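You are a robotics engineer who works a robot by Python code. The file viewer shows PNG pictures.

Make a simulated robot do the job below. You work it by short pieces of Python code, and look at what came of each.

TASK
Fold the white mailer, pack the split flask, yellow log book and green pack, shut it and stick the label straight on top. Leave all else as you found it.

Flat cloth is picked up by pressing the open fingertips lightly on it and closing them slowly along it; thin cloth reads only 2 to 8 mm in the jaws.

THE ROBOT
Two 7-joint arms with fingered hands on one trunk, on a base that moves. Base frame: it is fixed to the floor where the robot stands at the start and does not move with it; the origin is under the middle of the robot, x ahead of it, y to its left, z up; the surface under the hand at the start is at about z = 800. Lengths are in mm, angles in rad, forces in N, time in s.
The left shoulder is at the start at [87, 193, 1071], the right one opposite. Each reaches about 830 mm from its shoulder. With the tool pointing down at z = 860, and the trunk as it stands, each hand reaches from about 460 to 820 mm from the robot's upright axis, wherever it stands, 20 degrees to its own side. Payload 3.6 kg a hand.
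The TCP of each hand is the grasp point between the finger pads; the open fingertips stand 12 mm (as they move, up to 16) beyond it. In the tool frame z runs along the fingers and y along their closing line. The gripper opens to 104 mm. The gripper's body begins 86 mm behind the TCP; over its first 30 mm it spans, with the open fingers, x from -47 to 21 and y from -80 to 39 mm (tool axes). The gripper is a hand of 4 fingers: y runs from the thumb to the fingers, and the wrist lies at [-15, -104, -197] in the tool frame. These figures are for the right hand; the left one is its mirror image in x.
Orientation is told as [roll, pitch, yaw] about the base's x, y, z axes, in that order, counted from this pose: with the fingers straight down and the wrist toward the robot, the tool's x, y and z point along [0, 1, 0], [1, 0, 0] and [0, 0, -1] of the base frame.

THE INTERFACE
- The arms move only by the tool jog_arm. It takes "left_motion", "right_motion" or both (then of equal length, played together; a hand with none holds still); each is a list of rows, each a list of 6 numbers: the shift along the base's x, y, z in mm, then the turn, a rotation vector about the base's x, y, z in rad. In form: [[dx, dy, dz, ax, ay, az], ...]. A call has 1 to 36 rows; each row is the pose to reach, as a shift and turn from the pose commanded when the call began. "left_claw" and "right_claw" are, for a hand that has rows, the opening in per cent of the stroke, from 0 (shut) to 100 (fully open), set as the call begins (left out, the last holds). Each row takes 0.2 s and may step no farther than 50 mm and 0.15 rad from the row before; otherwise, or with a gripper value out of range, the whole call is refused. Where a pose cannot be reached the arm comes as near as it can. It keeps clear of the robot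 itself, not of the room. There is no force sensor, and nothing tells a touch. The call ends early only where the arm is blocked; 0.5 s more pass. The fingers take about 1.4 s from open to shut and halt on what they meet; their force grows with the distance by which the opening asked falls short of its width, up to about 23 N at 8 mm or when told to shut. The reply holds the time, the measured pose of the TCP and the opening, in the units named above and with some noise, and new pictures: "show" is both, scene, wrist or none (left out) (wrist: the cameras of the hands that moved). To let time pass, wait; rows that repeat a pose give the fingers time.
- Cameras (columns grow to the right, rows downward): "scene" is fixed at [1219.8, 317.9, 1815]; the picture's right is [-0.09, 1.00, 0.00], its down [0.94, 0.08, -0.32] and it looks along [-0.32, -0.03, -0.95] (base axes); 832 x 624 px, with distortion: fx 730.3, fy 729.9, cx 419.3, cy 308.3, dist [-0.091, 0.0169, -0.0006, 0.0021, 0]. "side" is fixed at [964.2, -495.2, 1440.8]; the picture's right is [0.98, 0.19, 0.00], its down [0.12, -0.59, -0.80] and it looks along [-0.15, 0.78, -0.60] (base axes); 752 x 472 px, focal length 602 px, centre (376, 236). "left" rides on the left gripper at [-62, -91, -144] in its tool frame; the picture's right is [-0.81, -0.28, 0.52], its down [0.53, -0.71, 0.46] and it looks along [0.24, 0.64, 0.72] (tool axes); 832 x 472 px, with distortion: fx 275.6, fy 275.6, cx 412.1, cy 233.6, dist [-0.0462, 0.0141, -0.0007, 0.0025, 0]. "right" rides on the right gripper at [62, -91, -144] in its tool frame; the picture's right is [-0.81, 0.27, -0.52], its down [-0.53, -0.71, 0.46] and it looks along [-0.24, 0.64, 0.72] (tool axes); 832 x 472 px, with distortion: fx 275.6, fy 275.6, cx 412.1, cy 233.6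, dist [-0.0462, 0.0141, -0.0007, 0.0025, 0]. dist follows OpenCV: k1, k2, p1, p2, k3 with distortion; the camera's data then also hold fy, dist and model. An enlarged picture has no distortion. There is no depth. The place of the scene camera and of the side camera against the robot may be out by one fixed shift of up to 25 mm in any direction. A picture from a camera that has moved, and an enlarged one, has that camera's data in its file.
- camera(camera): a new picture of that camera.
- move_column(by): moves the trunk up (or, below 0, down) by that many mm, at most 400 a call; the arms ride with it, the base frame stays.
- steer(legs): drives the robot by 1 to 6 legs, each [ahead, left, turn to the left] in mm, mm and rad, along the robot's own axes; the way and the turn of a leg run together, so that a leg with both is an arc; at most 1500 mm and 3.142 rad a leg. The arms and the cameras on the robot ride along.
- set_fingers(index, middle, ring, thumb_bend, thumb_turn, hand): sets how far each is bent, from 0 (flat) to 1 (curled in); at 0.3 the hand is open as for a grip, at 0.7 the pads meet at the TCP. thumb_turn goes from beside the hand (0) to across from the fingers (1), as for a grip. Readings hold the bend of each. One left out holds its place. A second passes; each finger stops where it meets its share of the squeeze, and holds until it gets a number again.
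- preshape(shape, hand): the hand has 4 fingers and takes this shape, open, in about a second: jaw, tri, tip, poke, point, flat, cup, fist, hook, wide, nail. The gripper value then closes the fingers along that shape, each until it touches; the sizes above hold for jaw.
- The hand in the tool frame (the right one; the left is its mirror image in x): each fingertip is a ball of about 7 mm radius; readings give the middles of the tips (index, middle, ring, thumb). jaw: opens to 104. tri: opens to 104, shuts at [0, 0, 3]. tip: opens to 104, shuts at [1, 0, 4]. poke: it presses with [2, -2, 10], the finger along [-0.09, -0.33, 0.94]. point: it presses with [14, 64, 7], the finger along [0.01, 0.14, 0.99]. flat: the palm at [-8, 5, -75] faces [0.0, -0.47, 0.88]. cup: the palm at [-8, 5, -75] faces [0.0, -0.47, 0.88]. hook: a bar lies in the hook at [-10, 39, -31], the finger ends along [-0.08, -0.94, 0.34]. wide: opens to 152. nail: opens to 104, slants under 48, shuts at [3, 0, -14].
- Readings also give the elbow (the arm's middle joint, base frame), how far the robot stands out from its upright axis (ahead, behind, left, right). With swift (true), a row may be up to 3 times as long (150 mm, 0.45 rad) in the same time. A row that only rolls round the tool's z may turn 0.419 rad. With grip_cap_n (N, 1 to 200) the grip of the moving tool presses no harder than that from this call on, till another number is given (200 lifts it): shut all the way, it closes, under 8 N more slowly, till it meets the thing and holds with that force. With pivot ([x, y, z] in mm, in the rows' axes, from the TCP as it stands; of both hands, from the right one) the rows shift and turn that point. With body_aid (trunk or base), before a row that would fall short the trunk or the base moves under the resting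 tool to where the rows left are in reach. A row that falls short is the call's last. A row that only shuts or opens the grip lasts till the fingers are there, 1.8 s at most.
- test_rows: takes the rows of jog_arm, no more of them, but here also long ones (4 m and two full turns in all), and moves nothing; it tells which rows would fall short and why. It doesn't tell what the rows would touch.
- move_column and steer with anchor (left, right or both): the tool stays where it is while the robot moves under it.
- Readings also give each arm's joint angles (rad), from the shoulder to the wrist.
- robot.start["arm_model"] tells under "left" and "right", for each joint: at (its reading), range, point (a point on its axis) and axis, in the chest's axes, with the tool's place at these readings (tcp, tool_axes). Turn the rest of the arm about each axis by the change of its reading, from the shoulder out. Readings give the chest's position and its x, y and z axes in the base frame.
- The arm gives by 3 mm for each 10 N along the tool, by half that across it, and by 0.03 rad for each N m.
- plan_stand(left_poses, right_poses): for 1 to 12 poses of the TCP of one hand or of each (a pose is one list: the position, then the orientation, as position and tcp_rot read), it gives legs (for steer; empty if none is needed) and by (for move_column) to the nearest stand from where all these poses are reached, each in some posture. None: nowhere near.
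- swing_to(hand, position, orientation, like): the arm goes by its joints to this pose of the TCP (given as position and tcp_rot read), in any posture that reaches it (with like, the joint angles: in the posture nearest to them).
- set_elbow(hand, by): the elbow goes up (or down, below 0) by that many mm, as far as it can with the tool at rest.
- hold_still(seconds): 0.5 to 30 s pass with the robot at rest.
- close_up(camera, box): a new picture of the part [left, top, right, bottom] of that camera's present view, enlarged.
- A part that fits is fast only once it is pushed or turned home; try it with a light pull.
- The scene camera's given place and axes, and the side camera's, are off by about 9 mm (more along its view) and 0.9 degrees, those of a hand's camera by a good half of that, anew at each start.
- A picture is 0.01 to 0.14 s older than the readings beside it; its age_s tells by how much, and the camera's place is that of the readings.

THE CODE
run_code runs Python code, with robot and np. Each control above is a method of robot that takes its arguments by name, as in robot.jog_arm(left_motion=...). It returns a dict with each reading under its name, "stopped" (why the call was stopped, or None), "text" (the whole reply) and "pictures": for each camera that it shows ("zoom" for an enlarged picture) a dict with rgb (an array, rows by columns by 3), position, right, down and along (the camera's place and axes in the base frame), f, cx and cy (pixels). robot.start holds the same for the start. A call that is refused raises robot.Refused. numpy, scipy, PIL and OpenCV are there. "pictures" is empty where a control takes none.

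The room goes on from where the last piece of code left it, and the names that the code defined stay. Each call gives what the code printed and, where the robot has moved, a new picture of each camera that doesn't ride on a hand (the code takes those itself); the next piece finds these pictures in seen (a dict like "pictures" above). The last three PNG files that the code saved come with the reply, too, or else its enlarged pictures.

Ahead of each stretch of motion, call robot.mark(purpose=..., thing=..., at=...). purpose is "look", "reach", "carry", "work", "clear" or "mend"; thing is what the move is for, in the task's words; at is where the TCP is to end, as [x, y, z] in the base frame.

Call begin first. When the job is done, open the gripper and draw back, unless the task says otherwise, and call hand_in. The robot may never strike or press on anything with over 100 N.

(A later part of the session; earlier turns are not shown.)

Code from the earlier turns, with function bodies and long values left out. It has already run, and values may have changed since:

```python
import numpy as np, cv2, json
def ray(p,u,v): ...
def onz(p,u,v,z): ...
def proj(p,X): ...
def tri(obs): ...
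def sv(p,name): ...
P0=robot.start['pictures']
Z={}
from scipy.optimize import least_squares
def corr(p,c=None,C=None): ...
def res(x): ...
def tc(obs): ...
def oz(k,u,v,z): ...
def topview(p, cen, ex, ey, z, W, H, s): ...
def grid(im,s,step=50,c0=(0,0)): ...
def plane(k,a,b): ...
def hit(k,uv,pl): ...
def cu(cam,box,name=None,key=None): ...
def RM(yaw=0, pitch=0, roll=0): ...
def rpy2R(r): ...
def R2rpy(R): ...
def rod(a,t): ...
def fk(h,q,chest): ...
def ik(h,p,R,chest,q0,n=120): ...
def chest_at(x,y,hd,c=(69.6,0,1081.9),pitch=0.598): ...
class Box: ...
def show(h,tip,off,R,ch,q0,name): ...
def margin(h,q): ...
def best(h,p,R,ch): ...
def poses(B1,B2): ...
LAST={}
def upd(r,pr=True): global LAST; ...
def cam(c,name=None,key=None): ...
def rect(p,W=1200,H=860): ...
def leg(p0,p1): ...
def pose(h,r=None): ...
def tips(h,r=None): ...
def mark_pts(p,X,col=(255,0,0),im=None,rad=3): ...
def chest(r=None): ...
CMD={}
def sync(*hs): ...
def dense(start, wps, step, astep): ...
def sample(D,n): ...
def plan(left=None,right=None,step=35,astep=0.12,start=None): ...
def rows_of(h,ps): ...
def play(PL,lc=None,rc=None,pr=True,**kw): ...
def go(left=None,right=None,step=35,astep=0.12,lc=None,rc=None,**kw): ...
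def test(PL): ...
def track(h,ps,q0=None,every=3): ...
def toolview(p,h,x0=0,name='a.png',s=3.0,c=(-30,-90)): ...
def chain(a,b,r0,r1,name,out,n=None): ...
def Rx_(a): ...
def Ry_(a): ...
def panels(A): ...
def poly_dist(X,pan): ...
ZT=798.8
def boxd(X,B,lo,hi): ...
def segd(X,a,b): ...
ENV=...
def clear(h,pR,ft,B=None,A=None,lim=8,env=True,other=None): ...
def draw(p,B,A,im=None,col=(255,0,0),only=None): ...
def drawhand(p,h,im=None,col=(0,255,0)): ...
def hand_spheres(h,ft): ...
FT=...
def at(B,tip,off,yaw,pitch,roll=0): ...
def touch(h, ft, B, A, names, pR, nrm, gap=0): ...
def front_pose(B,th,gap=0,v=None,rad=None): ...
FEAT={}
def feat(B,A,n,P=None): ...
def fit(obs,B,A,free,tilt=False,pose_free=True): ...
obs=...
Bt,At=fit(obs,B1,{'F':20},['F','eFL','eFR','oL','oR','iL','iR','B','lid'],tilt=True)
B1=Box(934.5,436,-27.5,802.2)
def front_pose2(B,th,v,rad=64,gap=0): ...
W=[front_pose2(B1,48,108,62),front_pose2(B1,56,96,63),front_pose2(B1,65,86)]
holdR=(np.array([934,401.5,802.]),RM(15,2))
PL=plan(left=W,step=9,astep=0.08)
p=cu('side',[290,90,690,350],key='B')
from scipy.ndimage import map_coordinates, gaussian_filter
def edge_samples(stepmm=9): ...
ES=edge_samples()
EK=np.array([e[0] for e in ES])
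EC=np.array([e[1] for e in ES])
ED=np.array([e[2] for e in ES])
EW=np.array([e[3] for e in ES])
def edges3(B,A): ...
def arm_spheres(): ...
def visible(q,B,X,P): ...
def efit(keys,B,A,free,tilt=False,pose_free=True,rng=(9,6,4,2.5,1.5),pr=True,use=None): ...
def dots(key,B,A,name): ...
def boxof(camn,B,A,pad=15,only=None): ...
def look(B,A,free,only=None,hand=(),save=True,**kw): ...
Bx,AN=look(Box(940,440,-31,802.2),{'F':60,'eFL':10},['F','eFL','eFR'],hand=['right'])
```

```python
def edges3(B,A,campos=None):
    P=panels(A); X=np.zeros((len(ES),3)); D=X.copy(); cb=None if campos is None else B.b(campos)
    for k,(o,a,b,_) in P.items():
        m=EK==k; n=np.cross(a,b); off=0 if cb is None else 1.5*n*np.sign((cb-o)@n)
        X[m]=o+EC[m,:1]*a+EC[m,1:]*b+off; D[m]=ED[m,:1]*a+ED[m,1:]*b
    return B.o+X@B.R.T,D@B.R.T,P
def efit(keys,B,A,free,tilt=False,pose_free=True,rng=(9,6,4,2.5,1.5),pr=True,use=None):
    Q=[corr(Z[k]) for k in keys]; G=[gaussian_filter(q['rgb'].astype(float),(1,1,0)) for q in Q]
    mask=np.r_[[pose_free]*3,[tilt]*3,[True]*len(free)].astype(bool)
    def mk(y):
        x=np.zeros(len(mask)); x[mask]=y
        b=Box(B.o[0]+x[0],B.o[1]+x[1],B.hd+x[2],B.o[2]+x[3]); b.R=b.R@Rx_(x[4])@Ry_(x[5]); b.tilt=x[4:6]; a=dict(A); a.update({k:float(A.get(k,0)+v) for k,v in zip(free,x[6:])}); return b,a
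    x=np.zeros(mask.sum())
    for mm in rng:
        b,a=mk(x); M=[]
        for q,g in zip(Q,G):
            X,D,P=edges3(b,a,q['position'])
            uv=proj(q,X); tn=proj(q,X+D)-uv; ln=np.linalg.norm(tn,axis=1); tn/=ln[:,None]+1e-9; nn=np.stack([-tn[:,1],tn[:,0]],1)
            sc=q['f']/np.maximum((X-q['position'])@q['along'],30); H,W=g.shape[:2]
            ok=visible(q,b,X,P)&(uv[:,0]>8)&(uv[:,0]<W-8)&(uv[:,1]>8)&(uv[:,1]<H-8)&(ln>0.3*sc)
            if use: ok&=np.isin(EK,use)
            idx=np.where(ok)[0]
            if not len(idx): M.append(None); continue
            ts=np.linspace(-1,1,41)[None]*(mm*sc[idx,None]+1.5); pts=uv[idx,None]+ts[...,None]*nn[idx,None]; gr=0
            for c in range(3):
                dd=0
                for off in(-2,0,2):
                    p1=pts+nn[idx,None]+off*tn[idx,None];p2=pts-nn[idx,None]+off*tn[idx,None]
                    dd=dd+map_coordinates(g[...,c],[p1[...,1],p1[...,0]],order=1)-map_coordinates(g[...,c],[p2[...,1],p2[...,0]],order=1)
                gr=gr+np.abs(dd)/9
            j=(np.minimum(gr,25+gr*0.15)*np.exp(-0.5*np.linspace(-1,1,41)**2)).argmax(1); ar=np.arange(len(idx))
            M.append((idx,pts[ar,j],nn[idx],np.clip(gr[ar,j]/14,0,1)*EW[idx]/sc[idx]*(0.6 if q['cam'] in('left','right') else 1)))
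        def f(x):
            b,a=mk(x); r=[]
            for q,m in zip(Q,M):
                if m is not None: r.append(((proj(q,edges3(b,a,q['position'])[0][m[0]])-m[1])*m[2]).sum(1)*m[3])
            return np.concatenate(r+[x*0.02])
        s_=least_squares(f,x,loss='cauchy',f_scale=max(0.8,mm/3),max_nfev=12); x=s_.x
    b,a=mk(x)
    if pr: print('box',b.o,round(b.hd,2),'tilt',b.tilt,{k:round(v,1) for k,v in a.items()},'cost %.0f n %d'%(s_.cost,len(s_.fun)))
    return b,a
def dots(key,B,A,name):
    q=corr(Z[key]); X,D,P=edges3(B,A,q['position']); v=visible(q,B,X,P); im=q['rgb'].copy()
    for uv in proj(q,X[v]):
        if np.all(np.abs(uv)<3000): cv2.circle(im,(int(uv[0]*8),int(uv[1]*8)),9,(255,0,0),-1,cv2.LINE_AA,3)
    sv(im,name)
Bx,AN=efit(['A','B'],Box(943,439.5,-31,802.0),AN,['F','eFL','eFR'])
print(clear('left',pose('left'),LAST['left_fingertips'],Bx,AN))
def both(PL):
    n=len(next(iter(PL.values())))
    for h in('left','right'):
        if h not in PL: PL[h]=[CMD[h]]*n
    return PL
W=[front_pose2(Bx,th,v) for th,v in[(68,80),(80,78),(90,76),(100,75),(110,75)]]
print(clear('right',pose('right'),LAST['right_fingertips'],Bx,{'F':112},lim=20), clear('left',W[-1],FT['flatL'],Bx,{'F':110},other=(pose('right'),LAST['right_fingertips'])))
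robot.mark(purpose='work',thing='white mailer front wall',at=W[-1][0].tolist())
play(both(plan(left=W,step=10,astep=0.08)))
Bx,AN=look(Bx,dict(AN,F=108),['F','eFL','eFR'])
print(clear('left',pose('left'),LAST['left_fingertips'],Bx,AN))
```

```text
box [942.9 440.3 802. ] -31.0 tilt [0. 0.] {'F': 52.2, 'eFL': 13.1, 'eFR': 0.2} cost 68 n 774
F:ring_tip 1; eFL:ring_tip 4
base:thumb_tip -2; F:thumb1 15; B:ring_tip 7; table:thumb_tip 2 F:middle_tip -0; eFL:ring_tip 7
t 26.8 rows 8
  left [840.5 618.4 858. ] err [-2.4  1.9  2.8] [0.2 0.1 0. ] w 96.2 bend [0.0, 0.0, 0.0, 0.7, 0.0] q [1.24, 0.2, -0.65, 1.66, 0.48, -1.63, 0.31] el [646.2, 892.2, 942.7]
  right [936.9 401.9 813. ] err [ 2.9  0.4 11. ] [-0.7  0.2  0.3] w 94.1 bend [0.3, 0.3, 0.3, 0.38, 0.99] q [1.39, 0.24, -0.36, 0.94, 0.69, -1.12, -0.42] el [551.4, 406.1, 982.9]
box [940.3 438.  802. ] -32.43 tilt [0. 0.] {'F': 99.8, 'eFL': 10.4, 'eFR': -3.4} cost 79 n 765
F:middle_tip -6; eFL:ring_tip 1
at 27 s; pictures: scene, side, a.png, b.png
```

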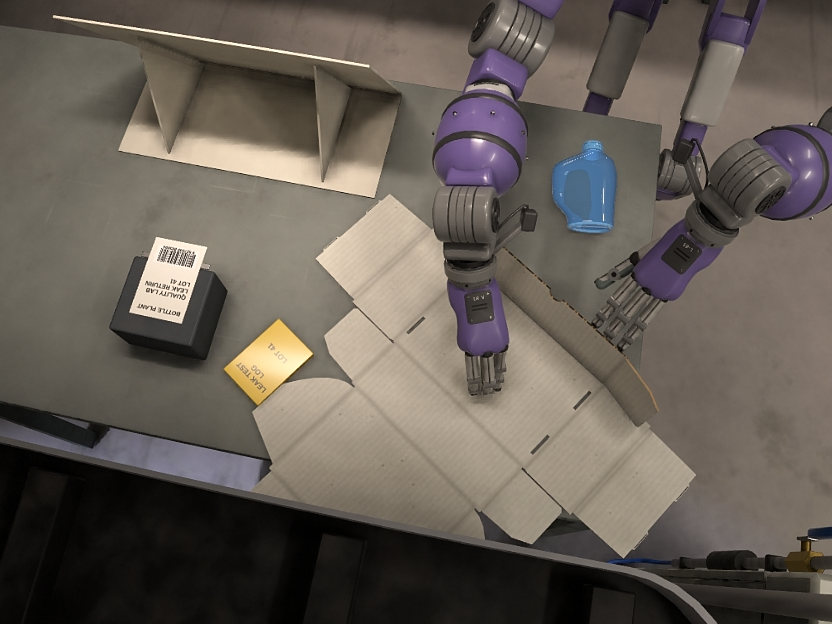

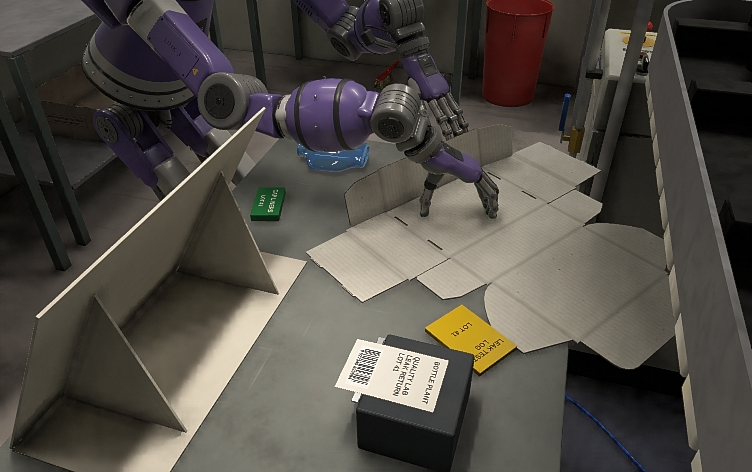

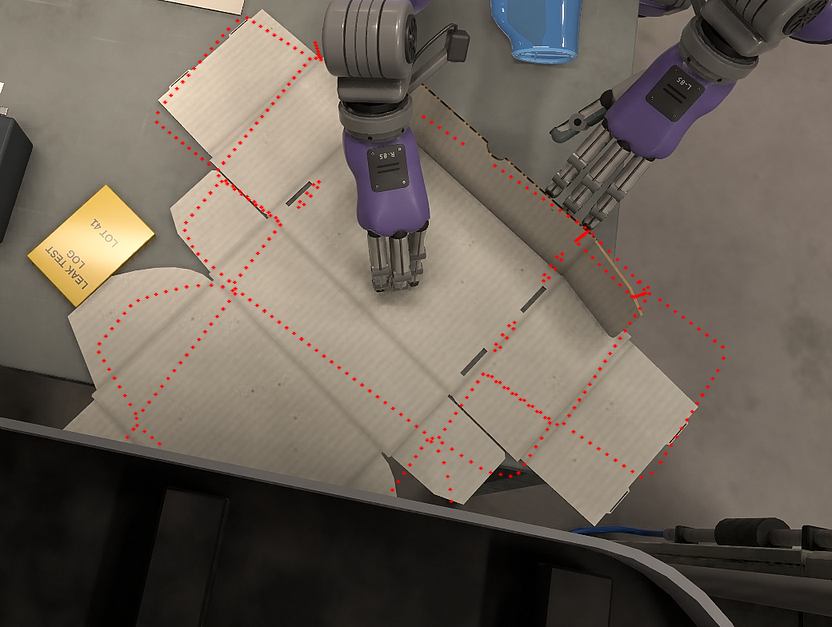

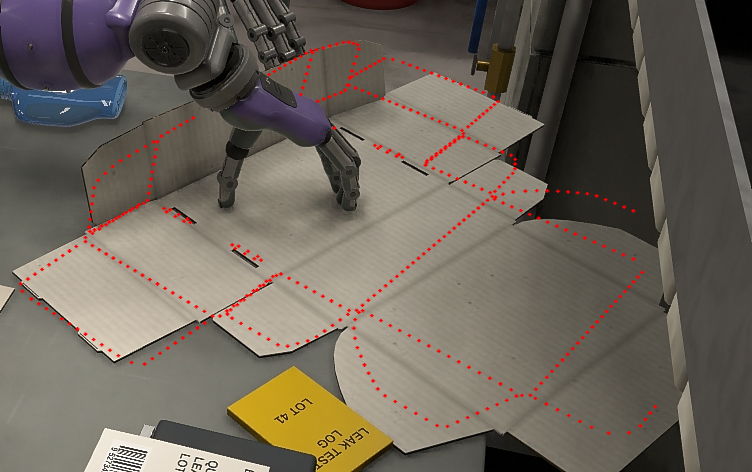

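```python
Bx,AN=efit(['A','B'],Box(953,426,-41,802.0),{'F':80,'eFL':12},['F','eFL','eFR'],rng=(15,10,6,4,2.5,1.5))
dots('A',Bx,AN,'a.png'); dots('B',Bx,AN,'b.png')
print(clear('left',pose('left'),LAST['left_fingertips'],Bx,AN)); print(LAST['right_fingertips'],[Bx.b(t) for t in tips('right')],[Bx.b(t) for t in tips('left')])
cam('left','c.png','left')
```

```text
box [957.3 423.9 802. ] -40.43 tilt [0. 0.] {'F': 74.8, 'eFL': 11.8, 'eFR': -0.3} cost 69 n 782
F:middle_tip 1
[[5.9, 58.3, 3.3], [-10.0, 58.9, 4.7], [-27.6, 60.0, -0.3], [-3.2, -56.1, 2.2]] [array([26.8, 21.6,  9.3]), array([40.3, 13.2,  8.1]), array([55.3,  4.1, 13.3]), array([-30.1, -78.1,   7.2])] [array([-116.1,   63. ,   67.3]), array([-107.5,   85.3,   61.1]), array([-116.5,  107.6,   65.8]), array([-150.2,   33.1,   94.4])]
at 29 s; pictures: a.png, b.png, c.png
```

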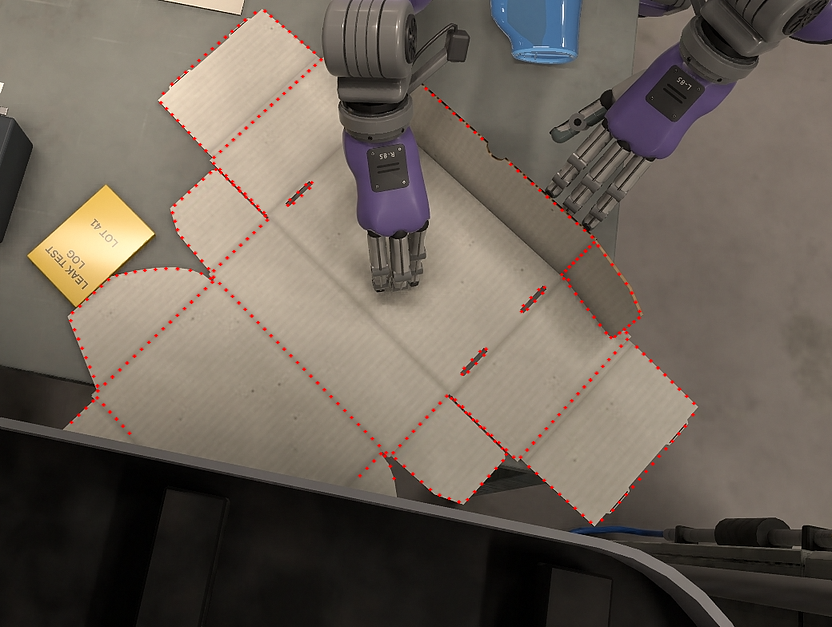

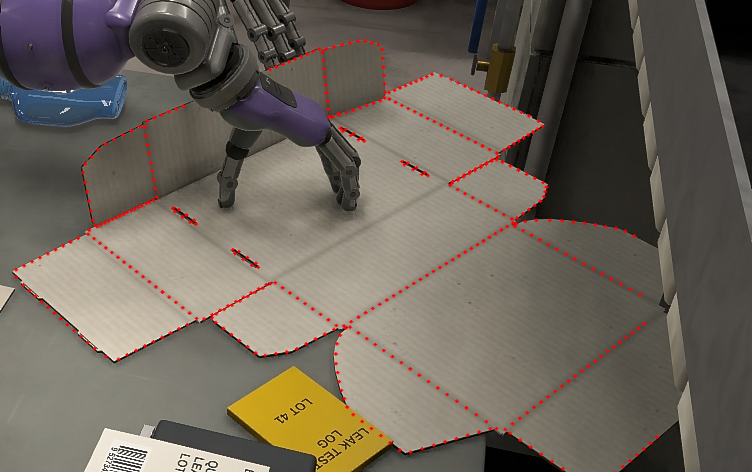

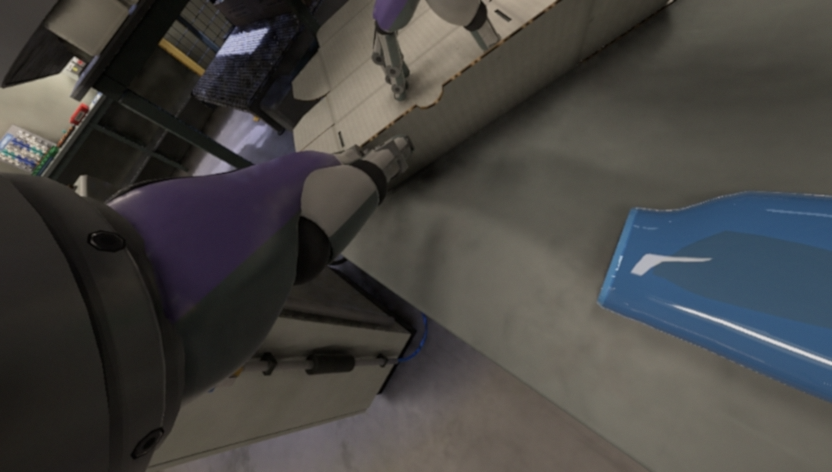

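```python
FT['flatL']=np.array(LAST['left_fingertips'])
w1=at(Bx,[-150,70,60],FT['flatL'][1],-5,-4); w2=at(Bx,[-158,5,58],FT['flatL'][1],-12,0)
holdR=(np.array([935,402,803.]),RM(15,-1.5))
for w in(w1,w2): print(clear('left',w,FT['flatL'],Bx,{'F':45},lim=20,other=(pose('right'),LAST['right_fingertips'])))
robot.mark(purpose='mend',thing='white mailer front wall',at=w2[0].tolist())
PL=plan(left=[w1,w2],step=22); PL['right']=[holdR]*len(PL['left']); play(PL)
Bx,AN=look(Bx,dict(AN,F=55),['F','eFL','eFR'],rng=(15,10,6,4,2.5,1.5))
print(clear('left',pose('left'),LAST['left_fingertips'],Bx,AN,lim=40)); print(LAST['right_fingertips'],[Bx.b(t) for t in tips('right')])
```

```text
F:middle_tip 2
F:middle_tip 10
t 31.1 rows 5
  left [765.2 607.2 839.3] err [-2.3 -0.8 -0.3] [-0.1 -0.4  0.4] w 96.2 bend [0.0, 0.0, 0.0, 0.7, 0.0] q [1.03, 0.29, -0.7, 1.97, 0.48, -1.49, 0.23] el [600.4, 932.4, 905.1]
  right [938.6 402.4 813.9] err [ 3.6  0.4 10.9] [ 0.1 -2.1  0. ] w 103.5 bend [0.3, 0.31, 0.3, 0.3, 0.97] q [1.41, 0.23, -0.37, 0.9, 0.68, -1.13, -0.41] el [552.7, 406.5, 989.5]
box [957.3 423.8 802. ] -40.73 tilt [0. 0.] {'F': 38.4, 'eFL': 12.8, 'eFR': -0.4} cost 75 n 794
F:middle_tip 7
[[5.9, 58.3, 3.3], [-11.8, 58.0, 4.0], [-27.6, 60.0, -0.3], [2.1, -59.7, 2.0]] [array([27.8, 23.1,  9.1]), array([42.2, 12.8,  8.6]), array([56.4,  5.6, 13. ]), array([-35.5, -76.6,   9.3])]
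at 31 s; pictures: scene, side, a.png, b.png
```

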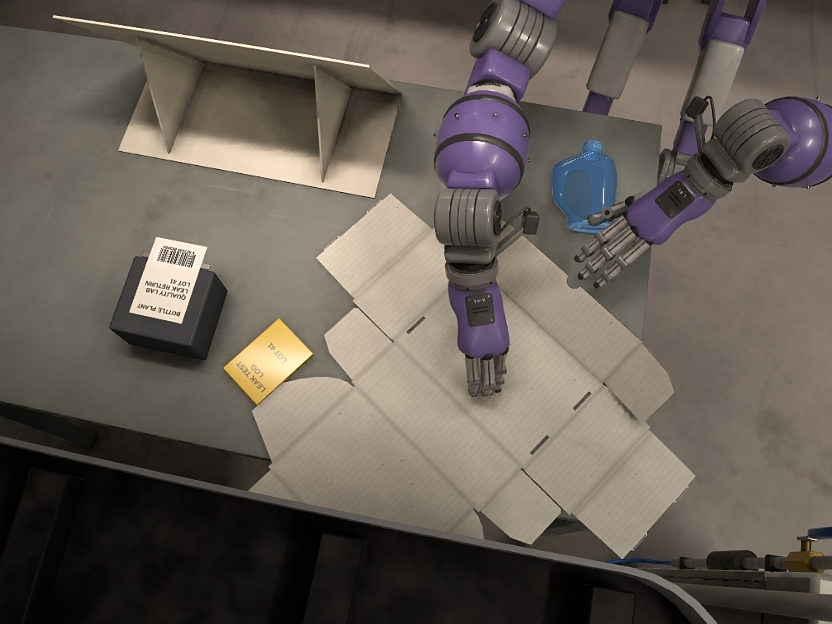

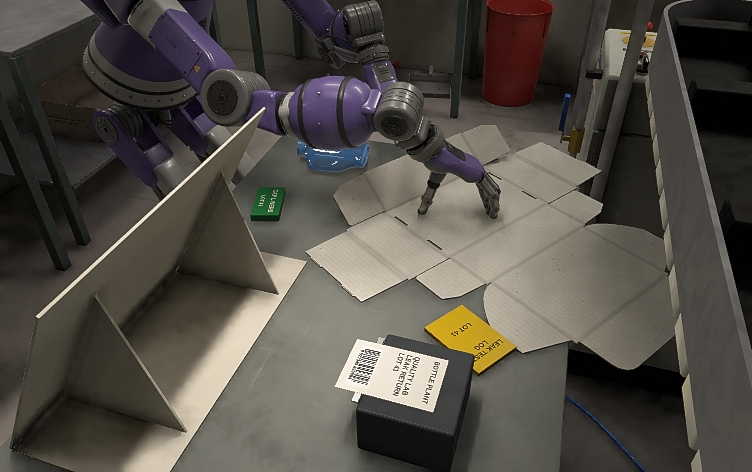

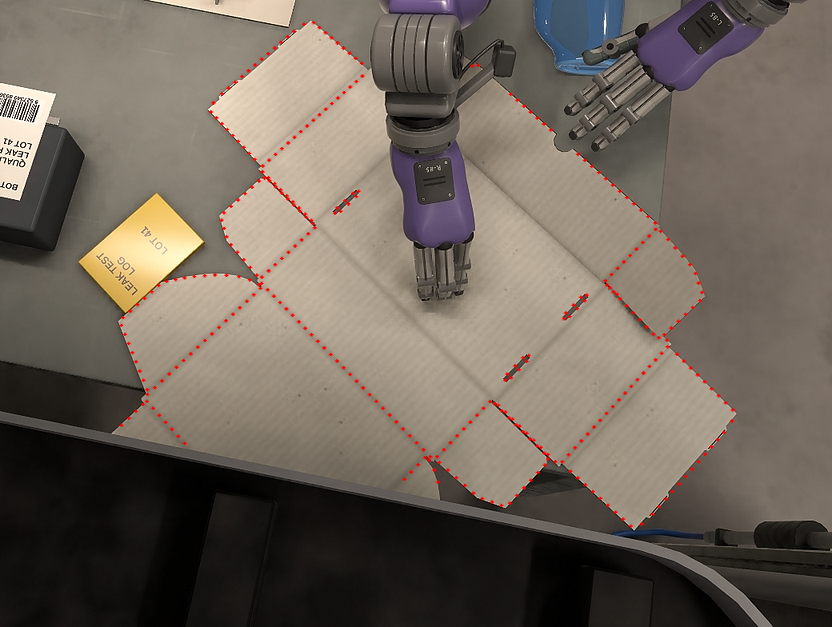

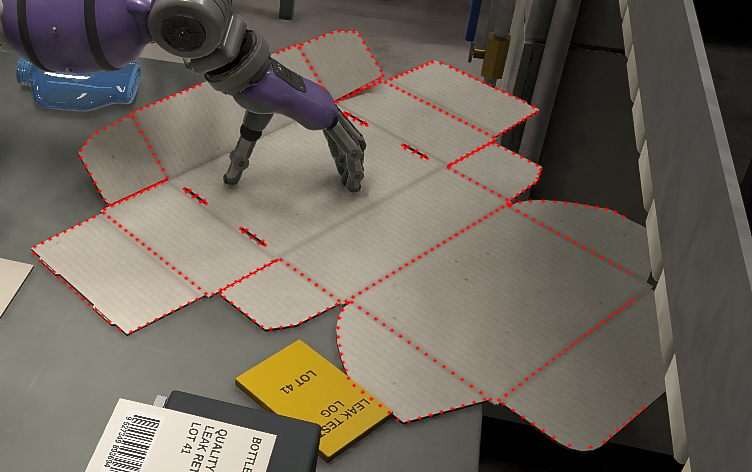

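```python
def front_pose3(B,th,v,rad=62,gap=0,yaw=-10):
    I=lambda xs,ys:np.interp(th,xs,ys)
    t=np.radians(th); d=np.array([-np.cos(t),0,np.sin(t)]); n=np.array([-np.sin(t),0,-np.cos(t)])
    pR=at(B,np.array([-81,v,-1.5])+d*rad+n*8.5,FT['flatL'][1],yaw,I([38,70,110,180],[10,4,-6,-20]),0)
    return touch('left',FT['flatL'],B,{'F':th},['F'],pR,n,gap)
ap=[at(Bx,[-164,-5,46],FT['flatL'][1],-10,6),at(Bx,[-158,-10,36],FT['flatL'][1],-10,10)]
TH=[39,48,58,70,82,94,104,112]
W=[front_pose3(Bx,th,-12) for th in TH]
oth=(pose('right'),LAST['right_fingertips'])
for w in ap: print(clear('left',w,FT['flatL'],Bx,AN,lim=20,other=oth))
for th,w in zip(TH,W): print(th,clear('left',w,FT['flatL'],Bx,dict(AN,F=th),lim=20,other=oth),'|',clear('right',oth[0],oth[1],Bx,dict(AN,F=th),lim=15))
PL=both(plan(left=ap+W,step=12,astep=0.08)); track('left',PL['left'],every=4)
```

```text
F:middle_tip 10
F:middle_tip 10; flask:thumb_tip 12
39 F:middle_tip -0; flask:thumb2 16 | base:middle_tip 2; table:middle_tip 5
48 F:middle_tip -0 | base:middle_tip 2; table:middle_tip 5
58 F:middle_tip -0 | base:middle_tip 2; table:middle_tip 5
70 F:middle_tip -0 | base:middle_tip 2; table:middle_tip 5
82 F:middle_tip -0 | base:middle_tip 2; table:middle_tip 5
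94 F:middle_tip -0 | base:middle_tip 2; table:middle_tip 5
104 F:middle_tip -0 | base:middle_tip 2; table:middle_tip 5
112 F:middle_tip -0 | base:middle_tip 2; F:thumb1 8; table:middle_tip 5
0 [762.8 604.8 829.8] [0.98, 0.29, -0.69, 1.98, 0.44, -1.44, 0.22] e 0.0 el [585.1 934.  895.1] wr [ 704.4  702.9 1022.1] ext 378
4 [766.5 583.7 797.4] [0.86, 0.26, -0.7, 1.93, 0.31, -1.2, 0.19] e 0.0 el [552.6 933.8 876.6] wr [691.5 699.1 973.7] ext 390
8 [788.2 564.2 822.1] [1.02, 0.18, -0.71, 1.82, 0.37, -1.34, 0.2] e 0.0 el [589.7 899.3 896.5] wr [ 722.6  668.1 1009. ] ext 415
12 [815.5 541.4 849.4] [1.25, 0.08, -0.74, 1.57, 0.47, -1.49, 0.2] e 0.0 el [636.1 852.6 940.9] wr [ 769.4  621.5 1053.2] ext 465
13 [823.7 534.4 852.7] [1.31, 0.04, -0.75, 1.48, 0.5, -1.5, 0.19] e 0.0 el [645.8 839.1 955.1] wr [ 783.6  607.3 1060.4] ext 483
at 31 s; pictures: none, as the robot has not moved
```

```python
robot.mark(purpose='work',thing='white mailer front wall',at=W[-1][0].tolist())
play(PL)
Bx,AN=look(Bx,dict(AN,F=106),['F','eFL','eFR'],rng=(15,10,6,4,2.5,1.5))
print(clear('left',pose('left'),LAST['left_fingertips'],Bx,AN,lim=10)); print(LAST['right_fingertips'],[Bx.b(t) for t in tips('right')])
```

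```text
t 34.4 rows 14
  left [821.9 533.7 853.4] err [-1.8 -0.7  0.7] [ 0.2 -0.  -0.3] w 96.2 bend [0.0, 0.03, 0.0, 0.7, 0.0] q [1.34, 0.07, -0.79, 1.48, 0.54, -1.49, 0.22] el [656.2, 845.0, 958.9]
  right [940.7 401.8 812.8] err [ 5.7 -0.2  9.8] [ 0.  -2.3 -0.5] w 99.1 bend [0.3, 0.28, 0.3, 0.29, 0.97] q [1.42, 0.23, -0.37, 0.89, 0.67, -1.12, -0.41] el [555.7, 406.8, 992.7]
box [960.7 420.6 802. ] -39.95 tilt [0. 0.] {'F': 104.7, 'eFL': 10.9, 'eFR': 1.9} cost 91 n 765
F:middle_tip 1
[[5.9, 58.3, 3.3], [-11.6, 62.8, 3.1], [-27.6, 60.0, -0.3], [0.6, -59.5, 2.1]] [array([25.8, 23.6,  8.1]), array([42.7, 17.1,  8.6]), array([54. ,  5.5, 12.1]), array([-38.4, -75.3,   8. ])]
at 34 s; pictures: scene, side, a.png, b.png
```

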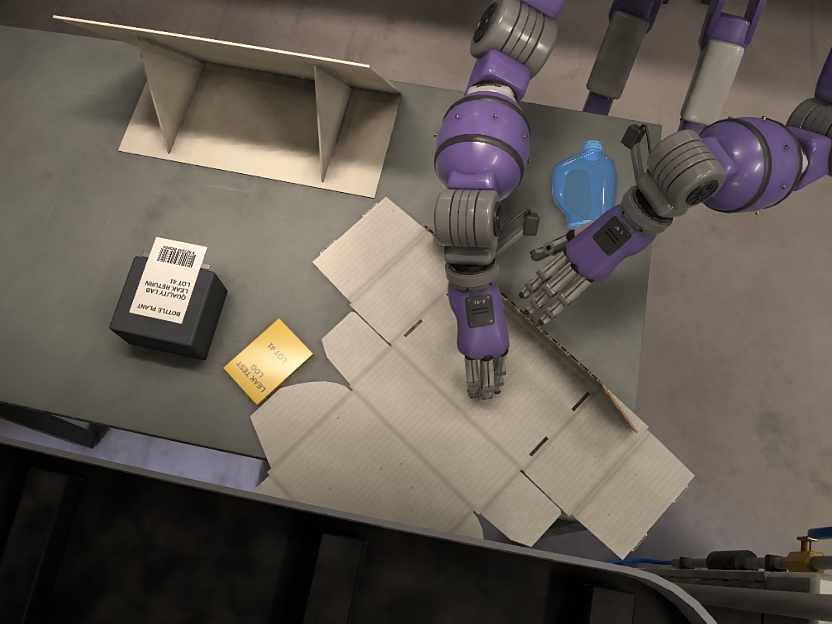

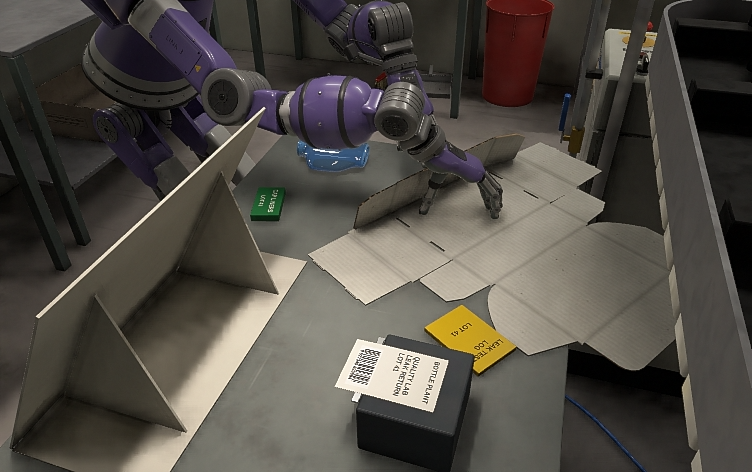

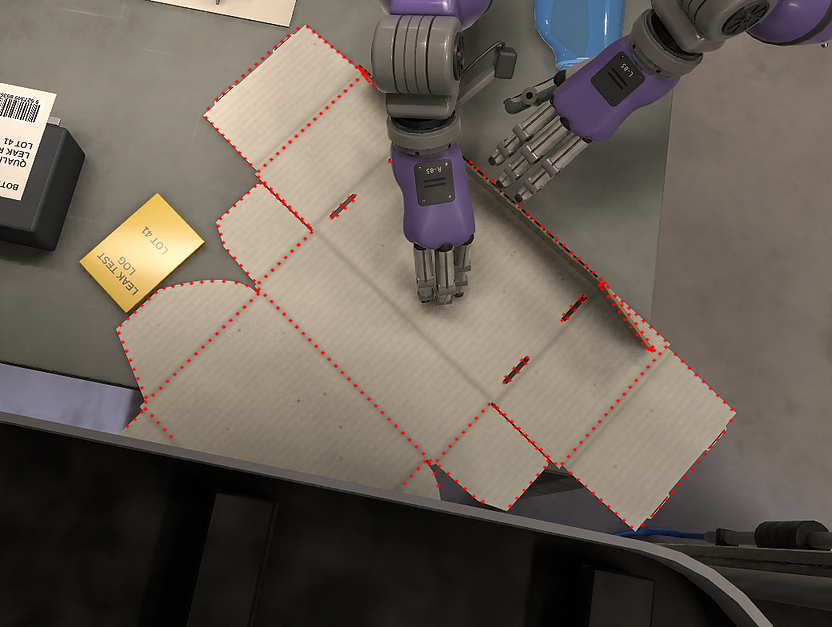

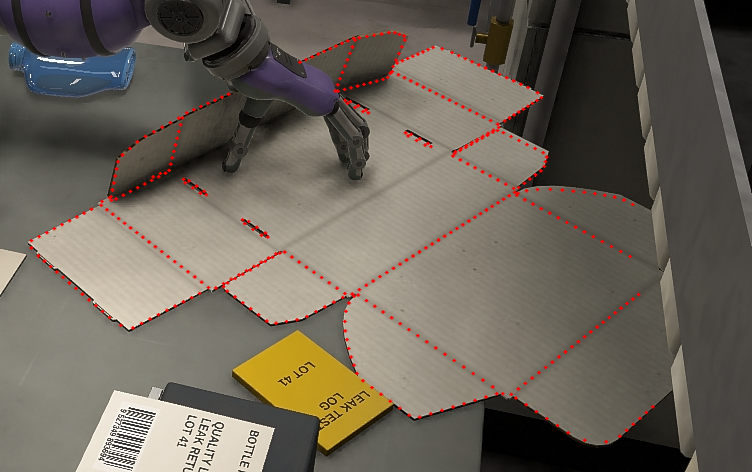

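```python
pl=plane('s5',(520,540),(830,575)); print('thick pipe',[hit('d7',uv,pl) for uv in[(478,320),(520,160),(552,15)]])
pl=plane('s5',(520,470),(700,478)); print('thin pipe',[hit('d7',uv,pl) for uv in[(428,290),(455,110),(472,15)]])
print('cabinet',tc([('s5',790,520),('d7',483,143)]))
B2=Box(872,521,0,802.0)
def rel(Ba,Bb,pR):
    M=Bb.R@Ba.R.T; return (Bb.o+M@(pR[0]-Ba.o),M@pR[1])
def lerpB(Ba,Bb,t,ta=None):
    o=Ba.o+(Bb.o-Ba.o)*t; return Box(o[0],o[1],Ba.hd+(Bb.hd-Ba.hd)*(t if ta is None else ta),o[2])
ENV['guidebase']=lambda X:boxd(X,Box(717.5,226,-7,ZT),[-192,-418,0],[0,0,4])
ENV['book']=lambda X:boxd(X,Box(985,105,-35,ZT),[-53,-37,0],[53,37,8])
def boxclear(B,A,lim=15):
    X,_,_=edges3(B,A); o=[]
    for k,f in ENV.items():
        if k=='table': continue
        d=f(X); i=d.argmin()
        if d[i]<lim: o.append('%s:%s %.0f'%(k,EK[i],d[i]))
    return '; '.join(o)
for t in np.linspace(0,1,9): print(round(t,2),boxclear(lerpB(Bx,B2,t),dict(AN,F=52)))
for a in(20,30,35,40,45,50,55,60): print(a,boxclear(B2,dict(AN,F=90,B=a),30))
```

```text
thick pipe [array([1252.2,  786.9,  681.7]), array([1247.6,  763.8,  907.4]), array([1245. ,  777.5, 1063.9])]
thin pipe [array([1198.8,  877. ,  668.9]), array([1195.8,  953.6,  890.7]), array([1195. ,  974.3, 1004.1])]
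cabinet (array([1216.5,  801.6,  908.2]), [5.80854660387956, 5.80854660387944])
0.0 guidebase:iR 9; book:dR -2
0.12 guidebase:iR 7
0.25 pipes:iL 10; guidebase:iR 10
0.38 
0.5 
0.62 
0.75 
0.88 pipes:dL 5
1.0 pipes:dL -16
20 pipes:dL -7
30 pipes:dL 6
35 hood:tuck 20; pipes:dL 16
40 hood:tuck 15; pipes:dL 28
45 
50 
55 
60
at 34 s; pictures: none, as the robot has not moved
```

```python
ENV['pipes']=lambda X:np.minimum.reduce([segd(X,[1247,775,0],[1247,775,2000])-22,boxd(X,Box(1212,792,-6,0),[0,0,0],[400,600,1000]),segd(X,[1196,880,0],[1196,960,1500])-45,segd(X,[1152,878,720],[1152,878,830])-15])
Bref=Box(957.3,423.8,-40.5,802.0)   # blank's pose under the unloaded hold
ts=np.linspace(0,1,11)[1:]; Bs=[]
for t in ts:
    b=lerpB(Bref,B2,t); b.o[1]+=8*np.sin(np.pi*t); Bs.append(b)
Rr=[rel(Bref,b,CMD['right']) for b in Bs]
print([boxclear(b,dict(AN,F=55),12) for b in Bs])
L1=[at(Bx,[-105,-8,68],FT['flatL'][1],-10,-2),at(Bx,[-160,0,72],FT['flatL'][1],-6,0)]
Lend=at(B2,[-165,20,75],FT['flatL'][1],-28,2)
PLa=plan(left=L1,step=25); n1=len(PLa['left'])
st={'left':PLa['left'][-1],'right':CMD['right']}
PLb=plan(left=[Lend],right=Rr,step=14,astep=0.06,start=st)
PL={'left':PLa['left']+PLb['left'],'right':[CMD['right']]*n1+PLb['right']}
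n=len(PLb['left'])
for i in range(0,n,2):
    b=lerpB(Bref,B2,(i+1)/n); print(i,clear('left',PLb['left'][i],FT['flatL'],b,dict(AN,F=52),lim=15,other=(PLb['right'][i],LAST['right_fingertips'])))
test(PL)
```

```text
['guidebase:iR 10', 'guidebase:iR 9', '', '', '', '', '', '', '', '']
0 F:middle_tip 15
2 F:middle_tip 13
4 F:middle_tip 14
6 
8 
10 
every row is in reach
left fingertips at the last pose, as now bent (base frame): [[688.0, 526.0, 882.0], [704.0, 541.0, 873.0], [711.0, 564.0, 882.0], [639.0, 519.0, 903.0]]
right fingertips at the last pose, as now bent (base frame): [[897.0, 542.0, 798.0], [915.0, 536.0, 798.0], [927.0, 524.0, 801.0], [835.0, 441.0, 803.0]]
at 34 s; pictures: scene, side
```

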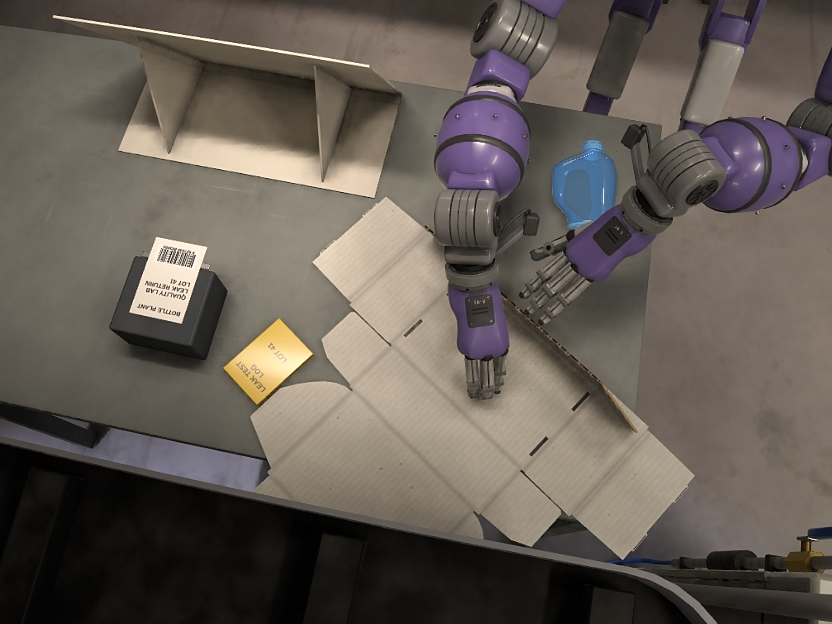

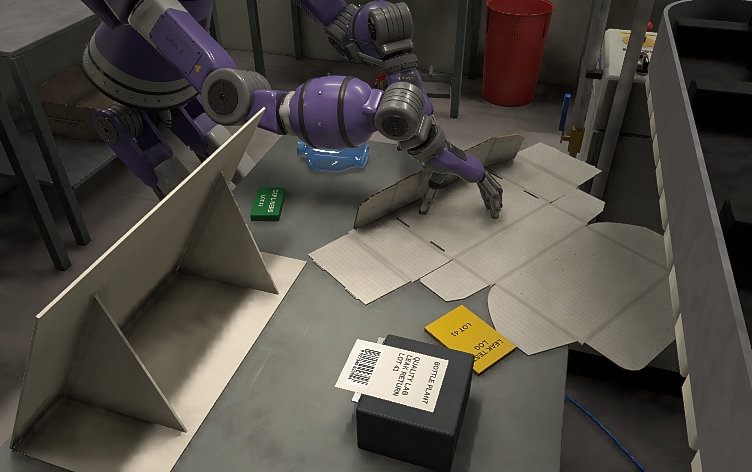

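```python
robot.mark(purpose='carry',thing='white mailer',at=PL['right'][-1][0].tolist())
play(PL)
Bx,AN=look(B2,dict(AN,F=62),['F','eFL','eFR'],rng=(20,15,10,6,4,2.5,1.5))
print(LAST['right_fingertips'],[Bx.b(t) for t in tips('right')])
```

```text
t 38.1 rows 16
  left [610.6 582.5 852.7] err [ 1.3  1.1 -0.2] [-0.  -0.1  0. ] w 96.2 bend [0.0, 0.0, 0.0, 0.7, 0.0] q [0.93, 0.12, -1.16, 2.31, -0.12, -1.96, 0.91] el [558.6, 874.4, 871.8]
  right [873.4 489.3 814.1] err [ 4.2 -0.6 11.1] [ 1.  -2.3 -0.9] w 103.9 bend [0.3, 0.29, 0.3, 0.29, 0.97] q [1.31, 0.25, -0.42, 1.13, 1.0, -1.4, -0.93] el [534.9, 410.0, 966.2]
box [884.  513.6 802. ] -2.12 tilt [0. 0.] {'F': 58.3, 'eFL': -16.6, 'eFR': -6.8} cost 38 n 815
[[5.9, 58.3, 3.3], [-11.7, 60.4, 3.8], [-27.6, 60.0, -0.3], [0.6, -59.5, 2.1]] [array([17.5, 27.3,  9.4]), array([33.4, 19.3,  9.3]), array([46.3, 10.3, 13.8]), array([-42.8, -74.1,   9.3])]
at 38 s; pictures: scene, side, a.png, b.png
```

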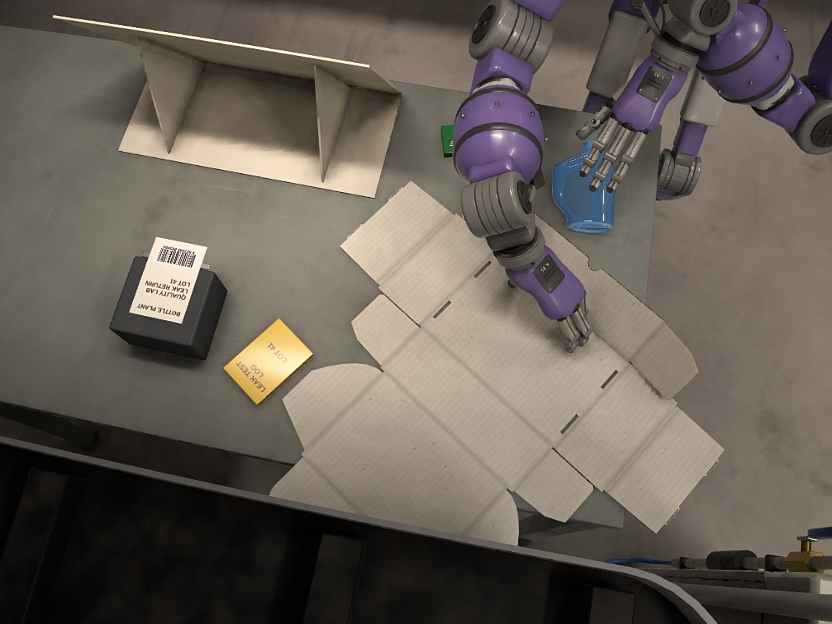

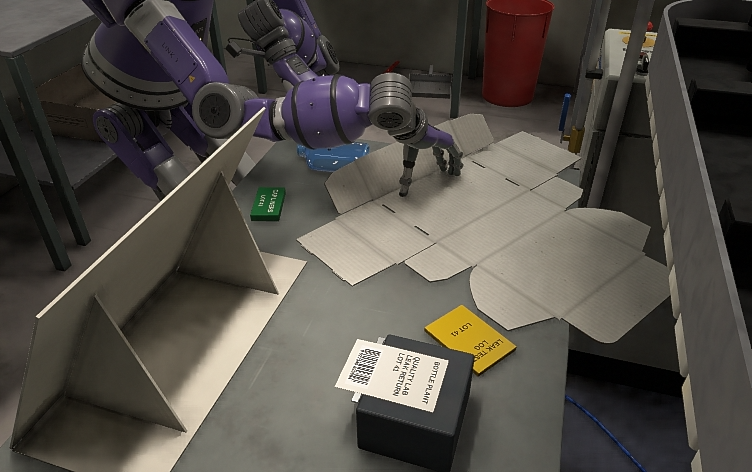

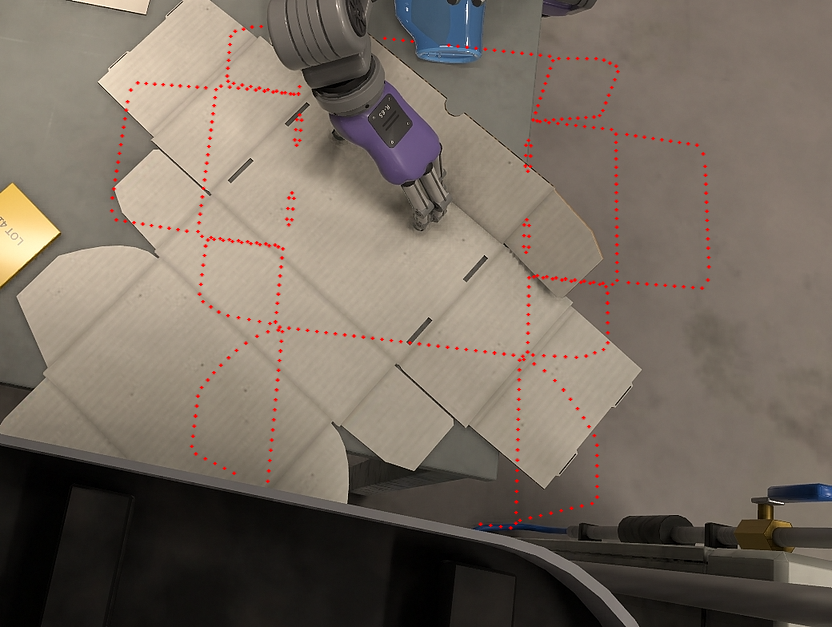

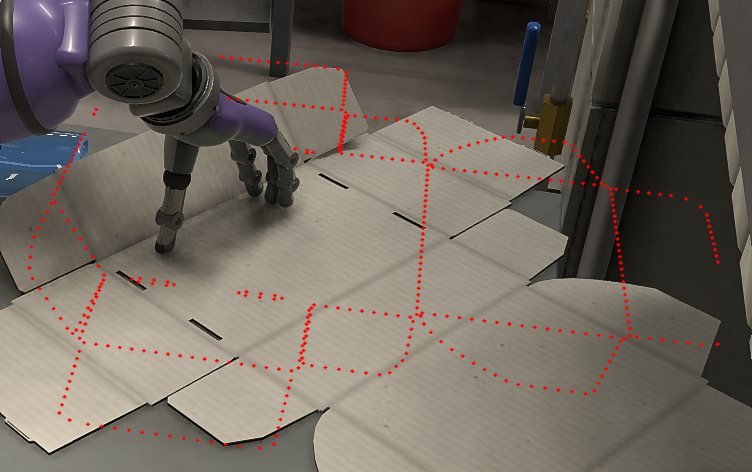

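```python
def init_from(key,pts,z=802.0):
    q=corr(Z[key]); Pw=np.array([onz(q,*uv,z)[:2] for uv in pts.values()]); Pb=np.array([feat(Box(0,0,0,0),{},n)[:2] for n in pts])
    a,b=Pb-Pb.mean(0),Pw-Pw.mean(0); th=np.arctan2((a[:,0]*b[:,1]-a[:,1]*b[:,0]).sum(),(a*b).sum()); c,s_=np.cos(th),np.sin(th)
    o=Pw.mean(0)-np.array([[c,-s_],[s_,c]])@Pb.mean(0); return Box(o[0],o[1],np.degrees(th),z)
b=init_from('A',dict(slRf=(297,113),slRb=(240,170),slLf=(475,268),slLb=(419,331)))
Bx,AN=look(b,{'F':58,'eFL':12},['F','eFL','eFR'],tilt=True)
print(LAST['right_fingertips'],[Bx.b(t) for t in tips('right')]); print(LAST['text'])
cu('side',[380,130,490,210],'b.png'); cam('right','c.png')
```

```text
box [927.9 459.4 803.4] -39.04 tilt [0.1 0.1] {'F': 48.8, 'eFL': 10.9, 'eFR': 0.1} cost 62 n 853
[[5.9, 58.3, 3.3], [-11.7, 60.4, 3.8], [-27.6, 60.0, -0.3], [0.6, -59.5, 2.1]] [array([-70.6,  46.8,   7.8]), array([-53.2,  50. ,   7.7]), array([-37.4,  50.5,  12.2]), array([-58. , -70.5,   8. ])]
time: 38.1
left_position: [610.6, 582.5, 852.7]
left_tcp_rot: [0.0, -0.036, -0.488]
left_gripper_width: 96.2
left_shape: flat
left_bend: [0.0, 0.0, 0.0, 0.7, 0.0]
left_fingertips: [[-11.8, 96.0, -25.3], [9.3, 107.4, -19.9], [32.3, 98.1, -23.7], [-40.8, 57.7, -47.1]]
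left_joint angles: [0.934, 0.12, -1.164, 2.306, -0.124, -1.96, 0.911]
left_elbow: [558.6, 874.4, 871.8]
right_position: [873.4, 489.3, 814.1]
right_tcp_rot: [-0.023, -0.012, 0.952]
right_gripper_width: 103.9
right_shape: jaw
right_bend: [0.3, 0.29, 0.3, 0.29, 0.97]
right_fingertips: [[5.9, 58.3, 3.3], [-11.7, 60.4, 3.8], [-27.6, 60.0, -0.3], [0.6, -59.5, 2.1]]
right_joint angles: [1.311, 0.251, -0.417, 1.131, 0.997, -1.401, -0.93]
right_elbow: [534.9, 410.0, 966.2]
left joints allow a turn about the tool's z of: [4.712, -0.524]
right joints allow a turn about the tool's z of: [1.047, -0.524]
trunk travel left (down, up): [-389.0, 147.0]
robot x, y, heading: [298.7, 737.4, -0.251]
stands out: [677.0, 262.0, 280.0, 328.0]
chest position: [351.6, 722.3, 1166.1]
chest axes: [[0.8471, -0.2173, -0.485], [0.2486, 0.9686, 0.0002], [0.4697, -0.1207, 0.8745]]
at 38 s; pictures: a.png, b.png, c.png
```

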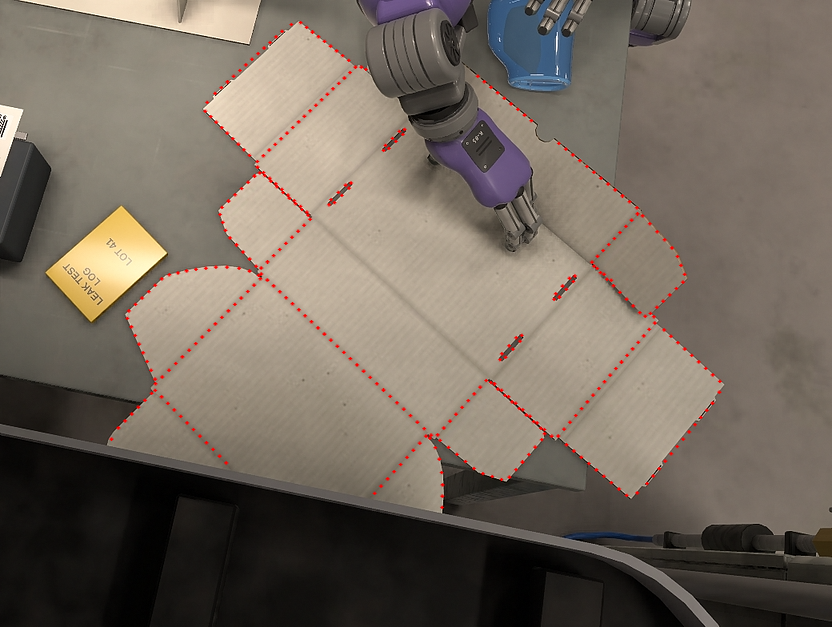

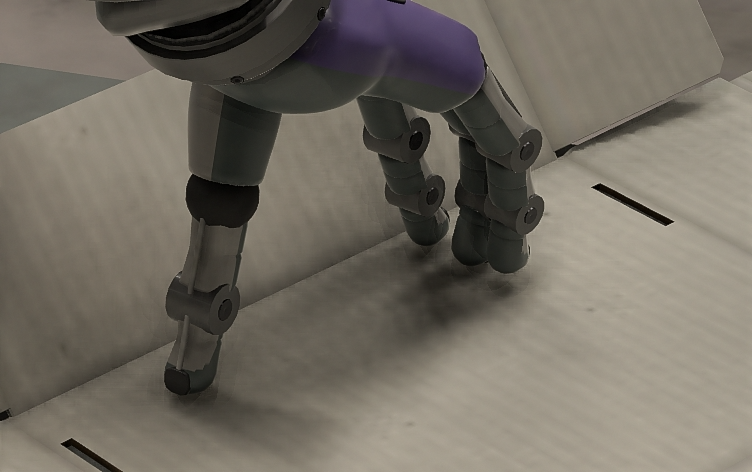

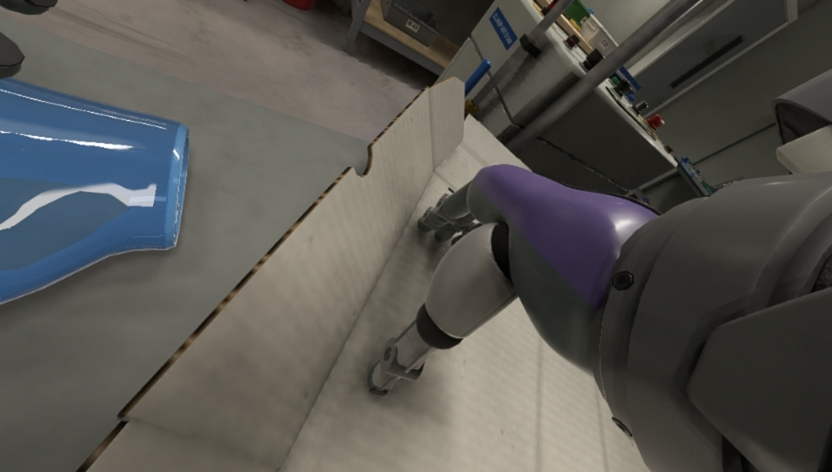

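```python
Bx=Box(Bx.o[0],Bx.o[1],Bx.hd,802.5)
def jaw(h,w):
    # fingertip middles for an opening w (mm)
    t=np.clip(w/104,0,1); y=7+52*t; dz=5.0*4*t*(1-t)
    f=np.array([[6,y,3.5+dz],[-11,y,4+dz],[-27.5,y+1,dz],[0,-y-1,2.5+dz]])
    if h=='left': f[:,0]*=-1
    return f
B2=Box(874,535,0,802.5)
th=np.radians(49); d=np.array([-np.cos(th),0,np.sin(th)])
def pinchF(B,r): return at(B,np.array([-81,85,-1.5])+d*r,[0,0,3],0,41)
up=(np.array([655,600,890.]),RM(-33,14))
for nm,w,ft in[('up',up,jaw('left',104)),('pre',pinchF(Bx,112),jaw('left',45)),('in',pinchF(Bx,64),jaw('left',45))]: print(nm,clear('left',w,ft,Bx,AN,lim=20))
Bs=[lerpB(Bx,B2,t) for t in np.linspace(0,1,9)]
for b in Bs: print(boxclear(b,AN,12),'|',clear('left',pinchF(b,64),jaw('left',3),lim=15))
print(clear('left',pinchF(B2,64),jaw('left',40),lim=15),clear('left',pinchF(B2,125),jaw('left',40),B2,AN,lim=15))
upR=[(CMD['right'][0]+[0,0,60],CMD['right'][1]),(np.array([850,420,930.]),RM(20,5))]
PL=plan(left=[up,pinchF(Bx,112)]+[pinchF(b,64) for b in Bs]+[pinchF(B2,125)],right=upR); track('left',PL['left'],every=4); test(PL)
print(clear('left',pinchF(B2,64),jaw('left',3),lim=60,env=False,other=(upR[-1],FT['flatL']*[-1,1,1])))
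```

```text
up 
pre 
in table:thumb_tip 20
book:dR 12 | 
 | 
 | 
 | 
 | 
 | 
 | 
 | 
 | 
 
0 [632.9 591.  872. ] [1.0, 0.21, -1.17, 2.38, -0.1, -1.89, 0.92] e 0.0 el [578.4 904.  888.2] wr [ 527.5  671.1 1052.4] ext 279
4 [758.8 612.1 888.9] [1.11, 0.6, -1.11, 2.29, -0.08, -1.24, 1.0] e 0.0 el [ 614.2 1012.4  938.6] wr [ 619.2  733.2 1015. ] ext 301
8 [877.6 609.6 861.6] [1.09, 0.61, -1.02, 1.86, -0.28, -0.63, 1.12] e 0.0 el [ 611.6 1018.6  939.5] wr [725.3 752.4 942. ] ext 406
12 [795.5 620.4 851.6] [0.78, 0.36, -1.0, 2.05, -0.77, -1.22, 1.16] e 0.0 el [531.8 963.3 871.1] wr [598.  688.2 931.9] ext 361
16 [709.  620.  897.6] [0.6, 0.06, -1.09, 2.16, -1.18, -1.55, 0.98] e 0.0 el [455.3 888.5 845.9] wr [500.8 635.  978. ] ext 334
every row is in reach
left fingertips at the last pose, as now bent (base frame): [[766.0, 607.0, 980.0], [777.0, 630.0, 984.0], [768.0, 651.0, 981.0], [722.0, 578.0, 971.0]]
right fingertips at the last pose, as now bent (base frame): [[903.0, 446.0, 932.0], [912.0, 431.0, 931.0], [916.0, 415.0, 935.0], [794.0, 401.0, 923.0]]
at 38 s; pictures: scene, side
```

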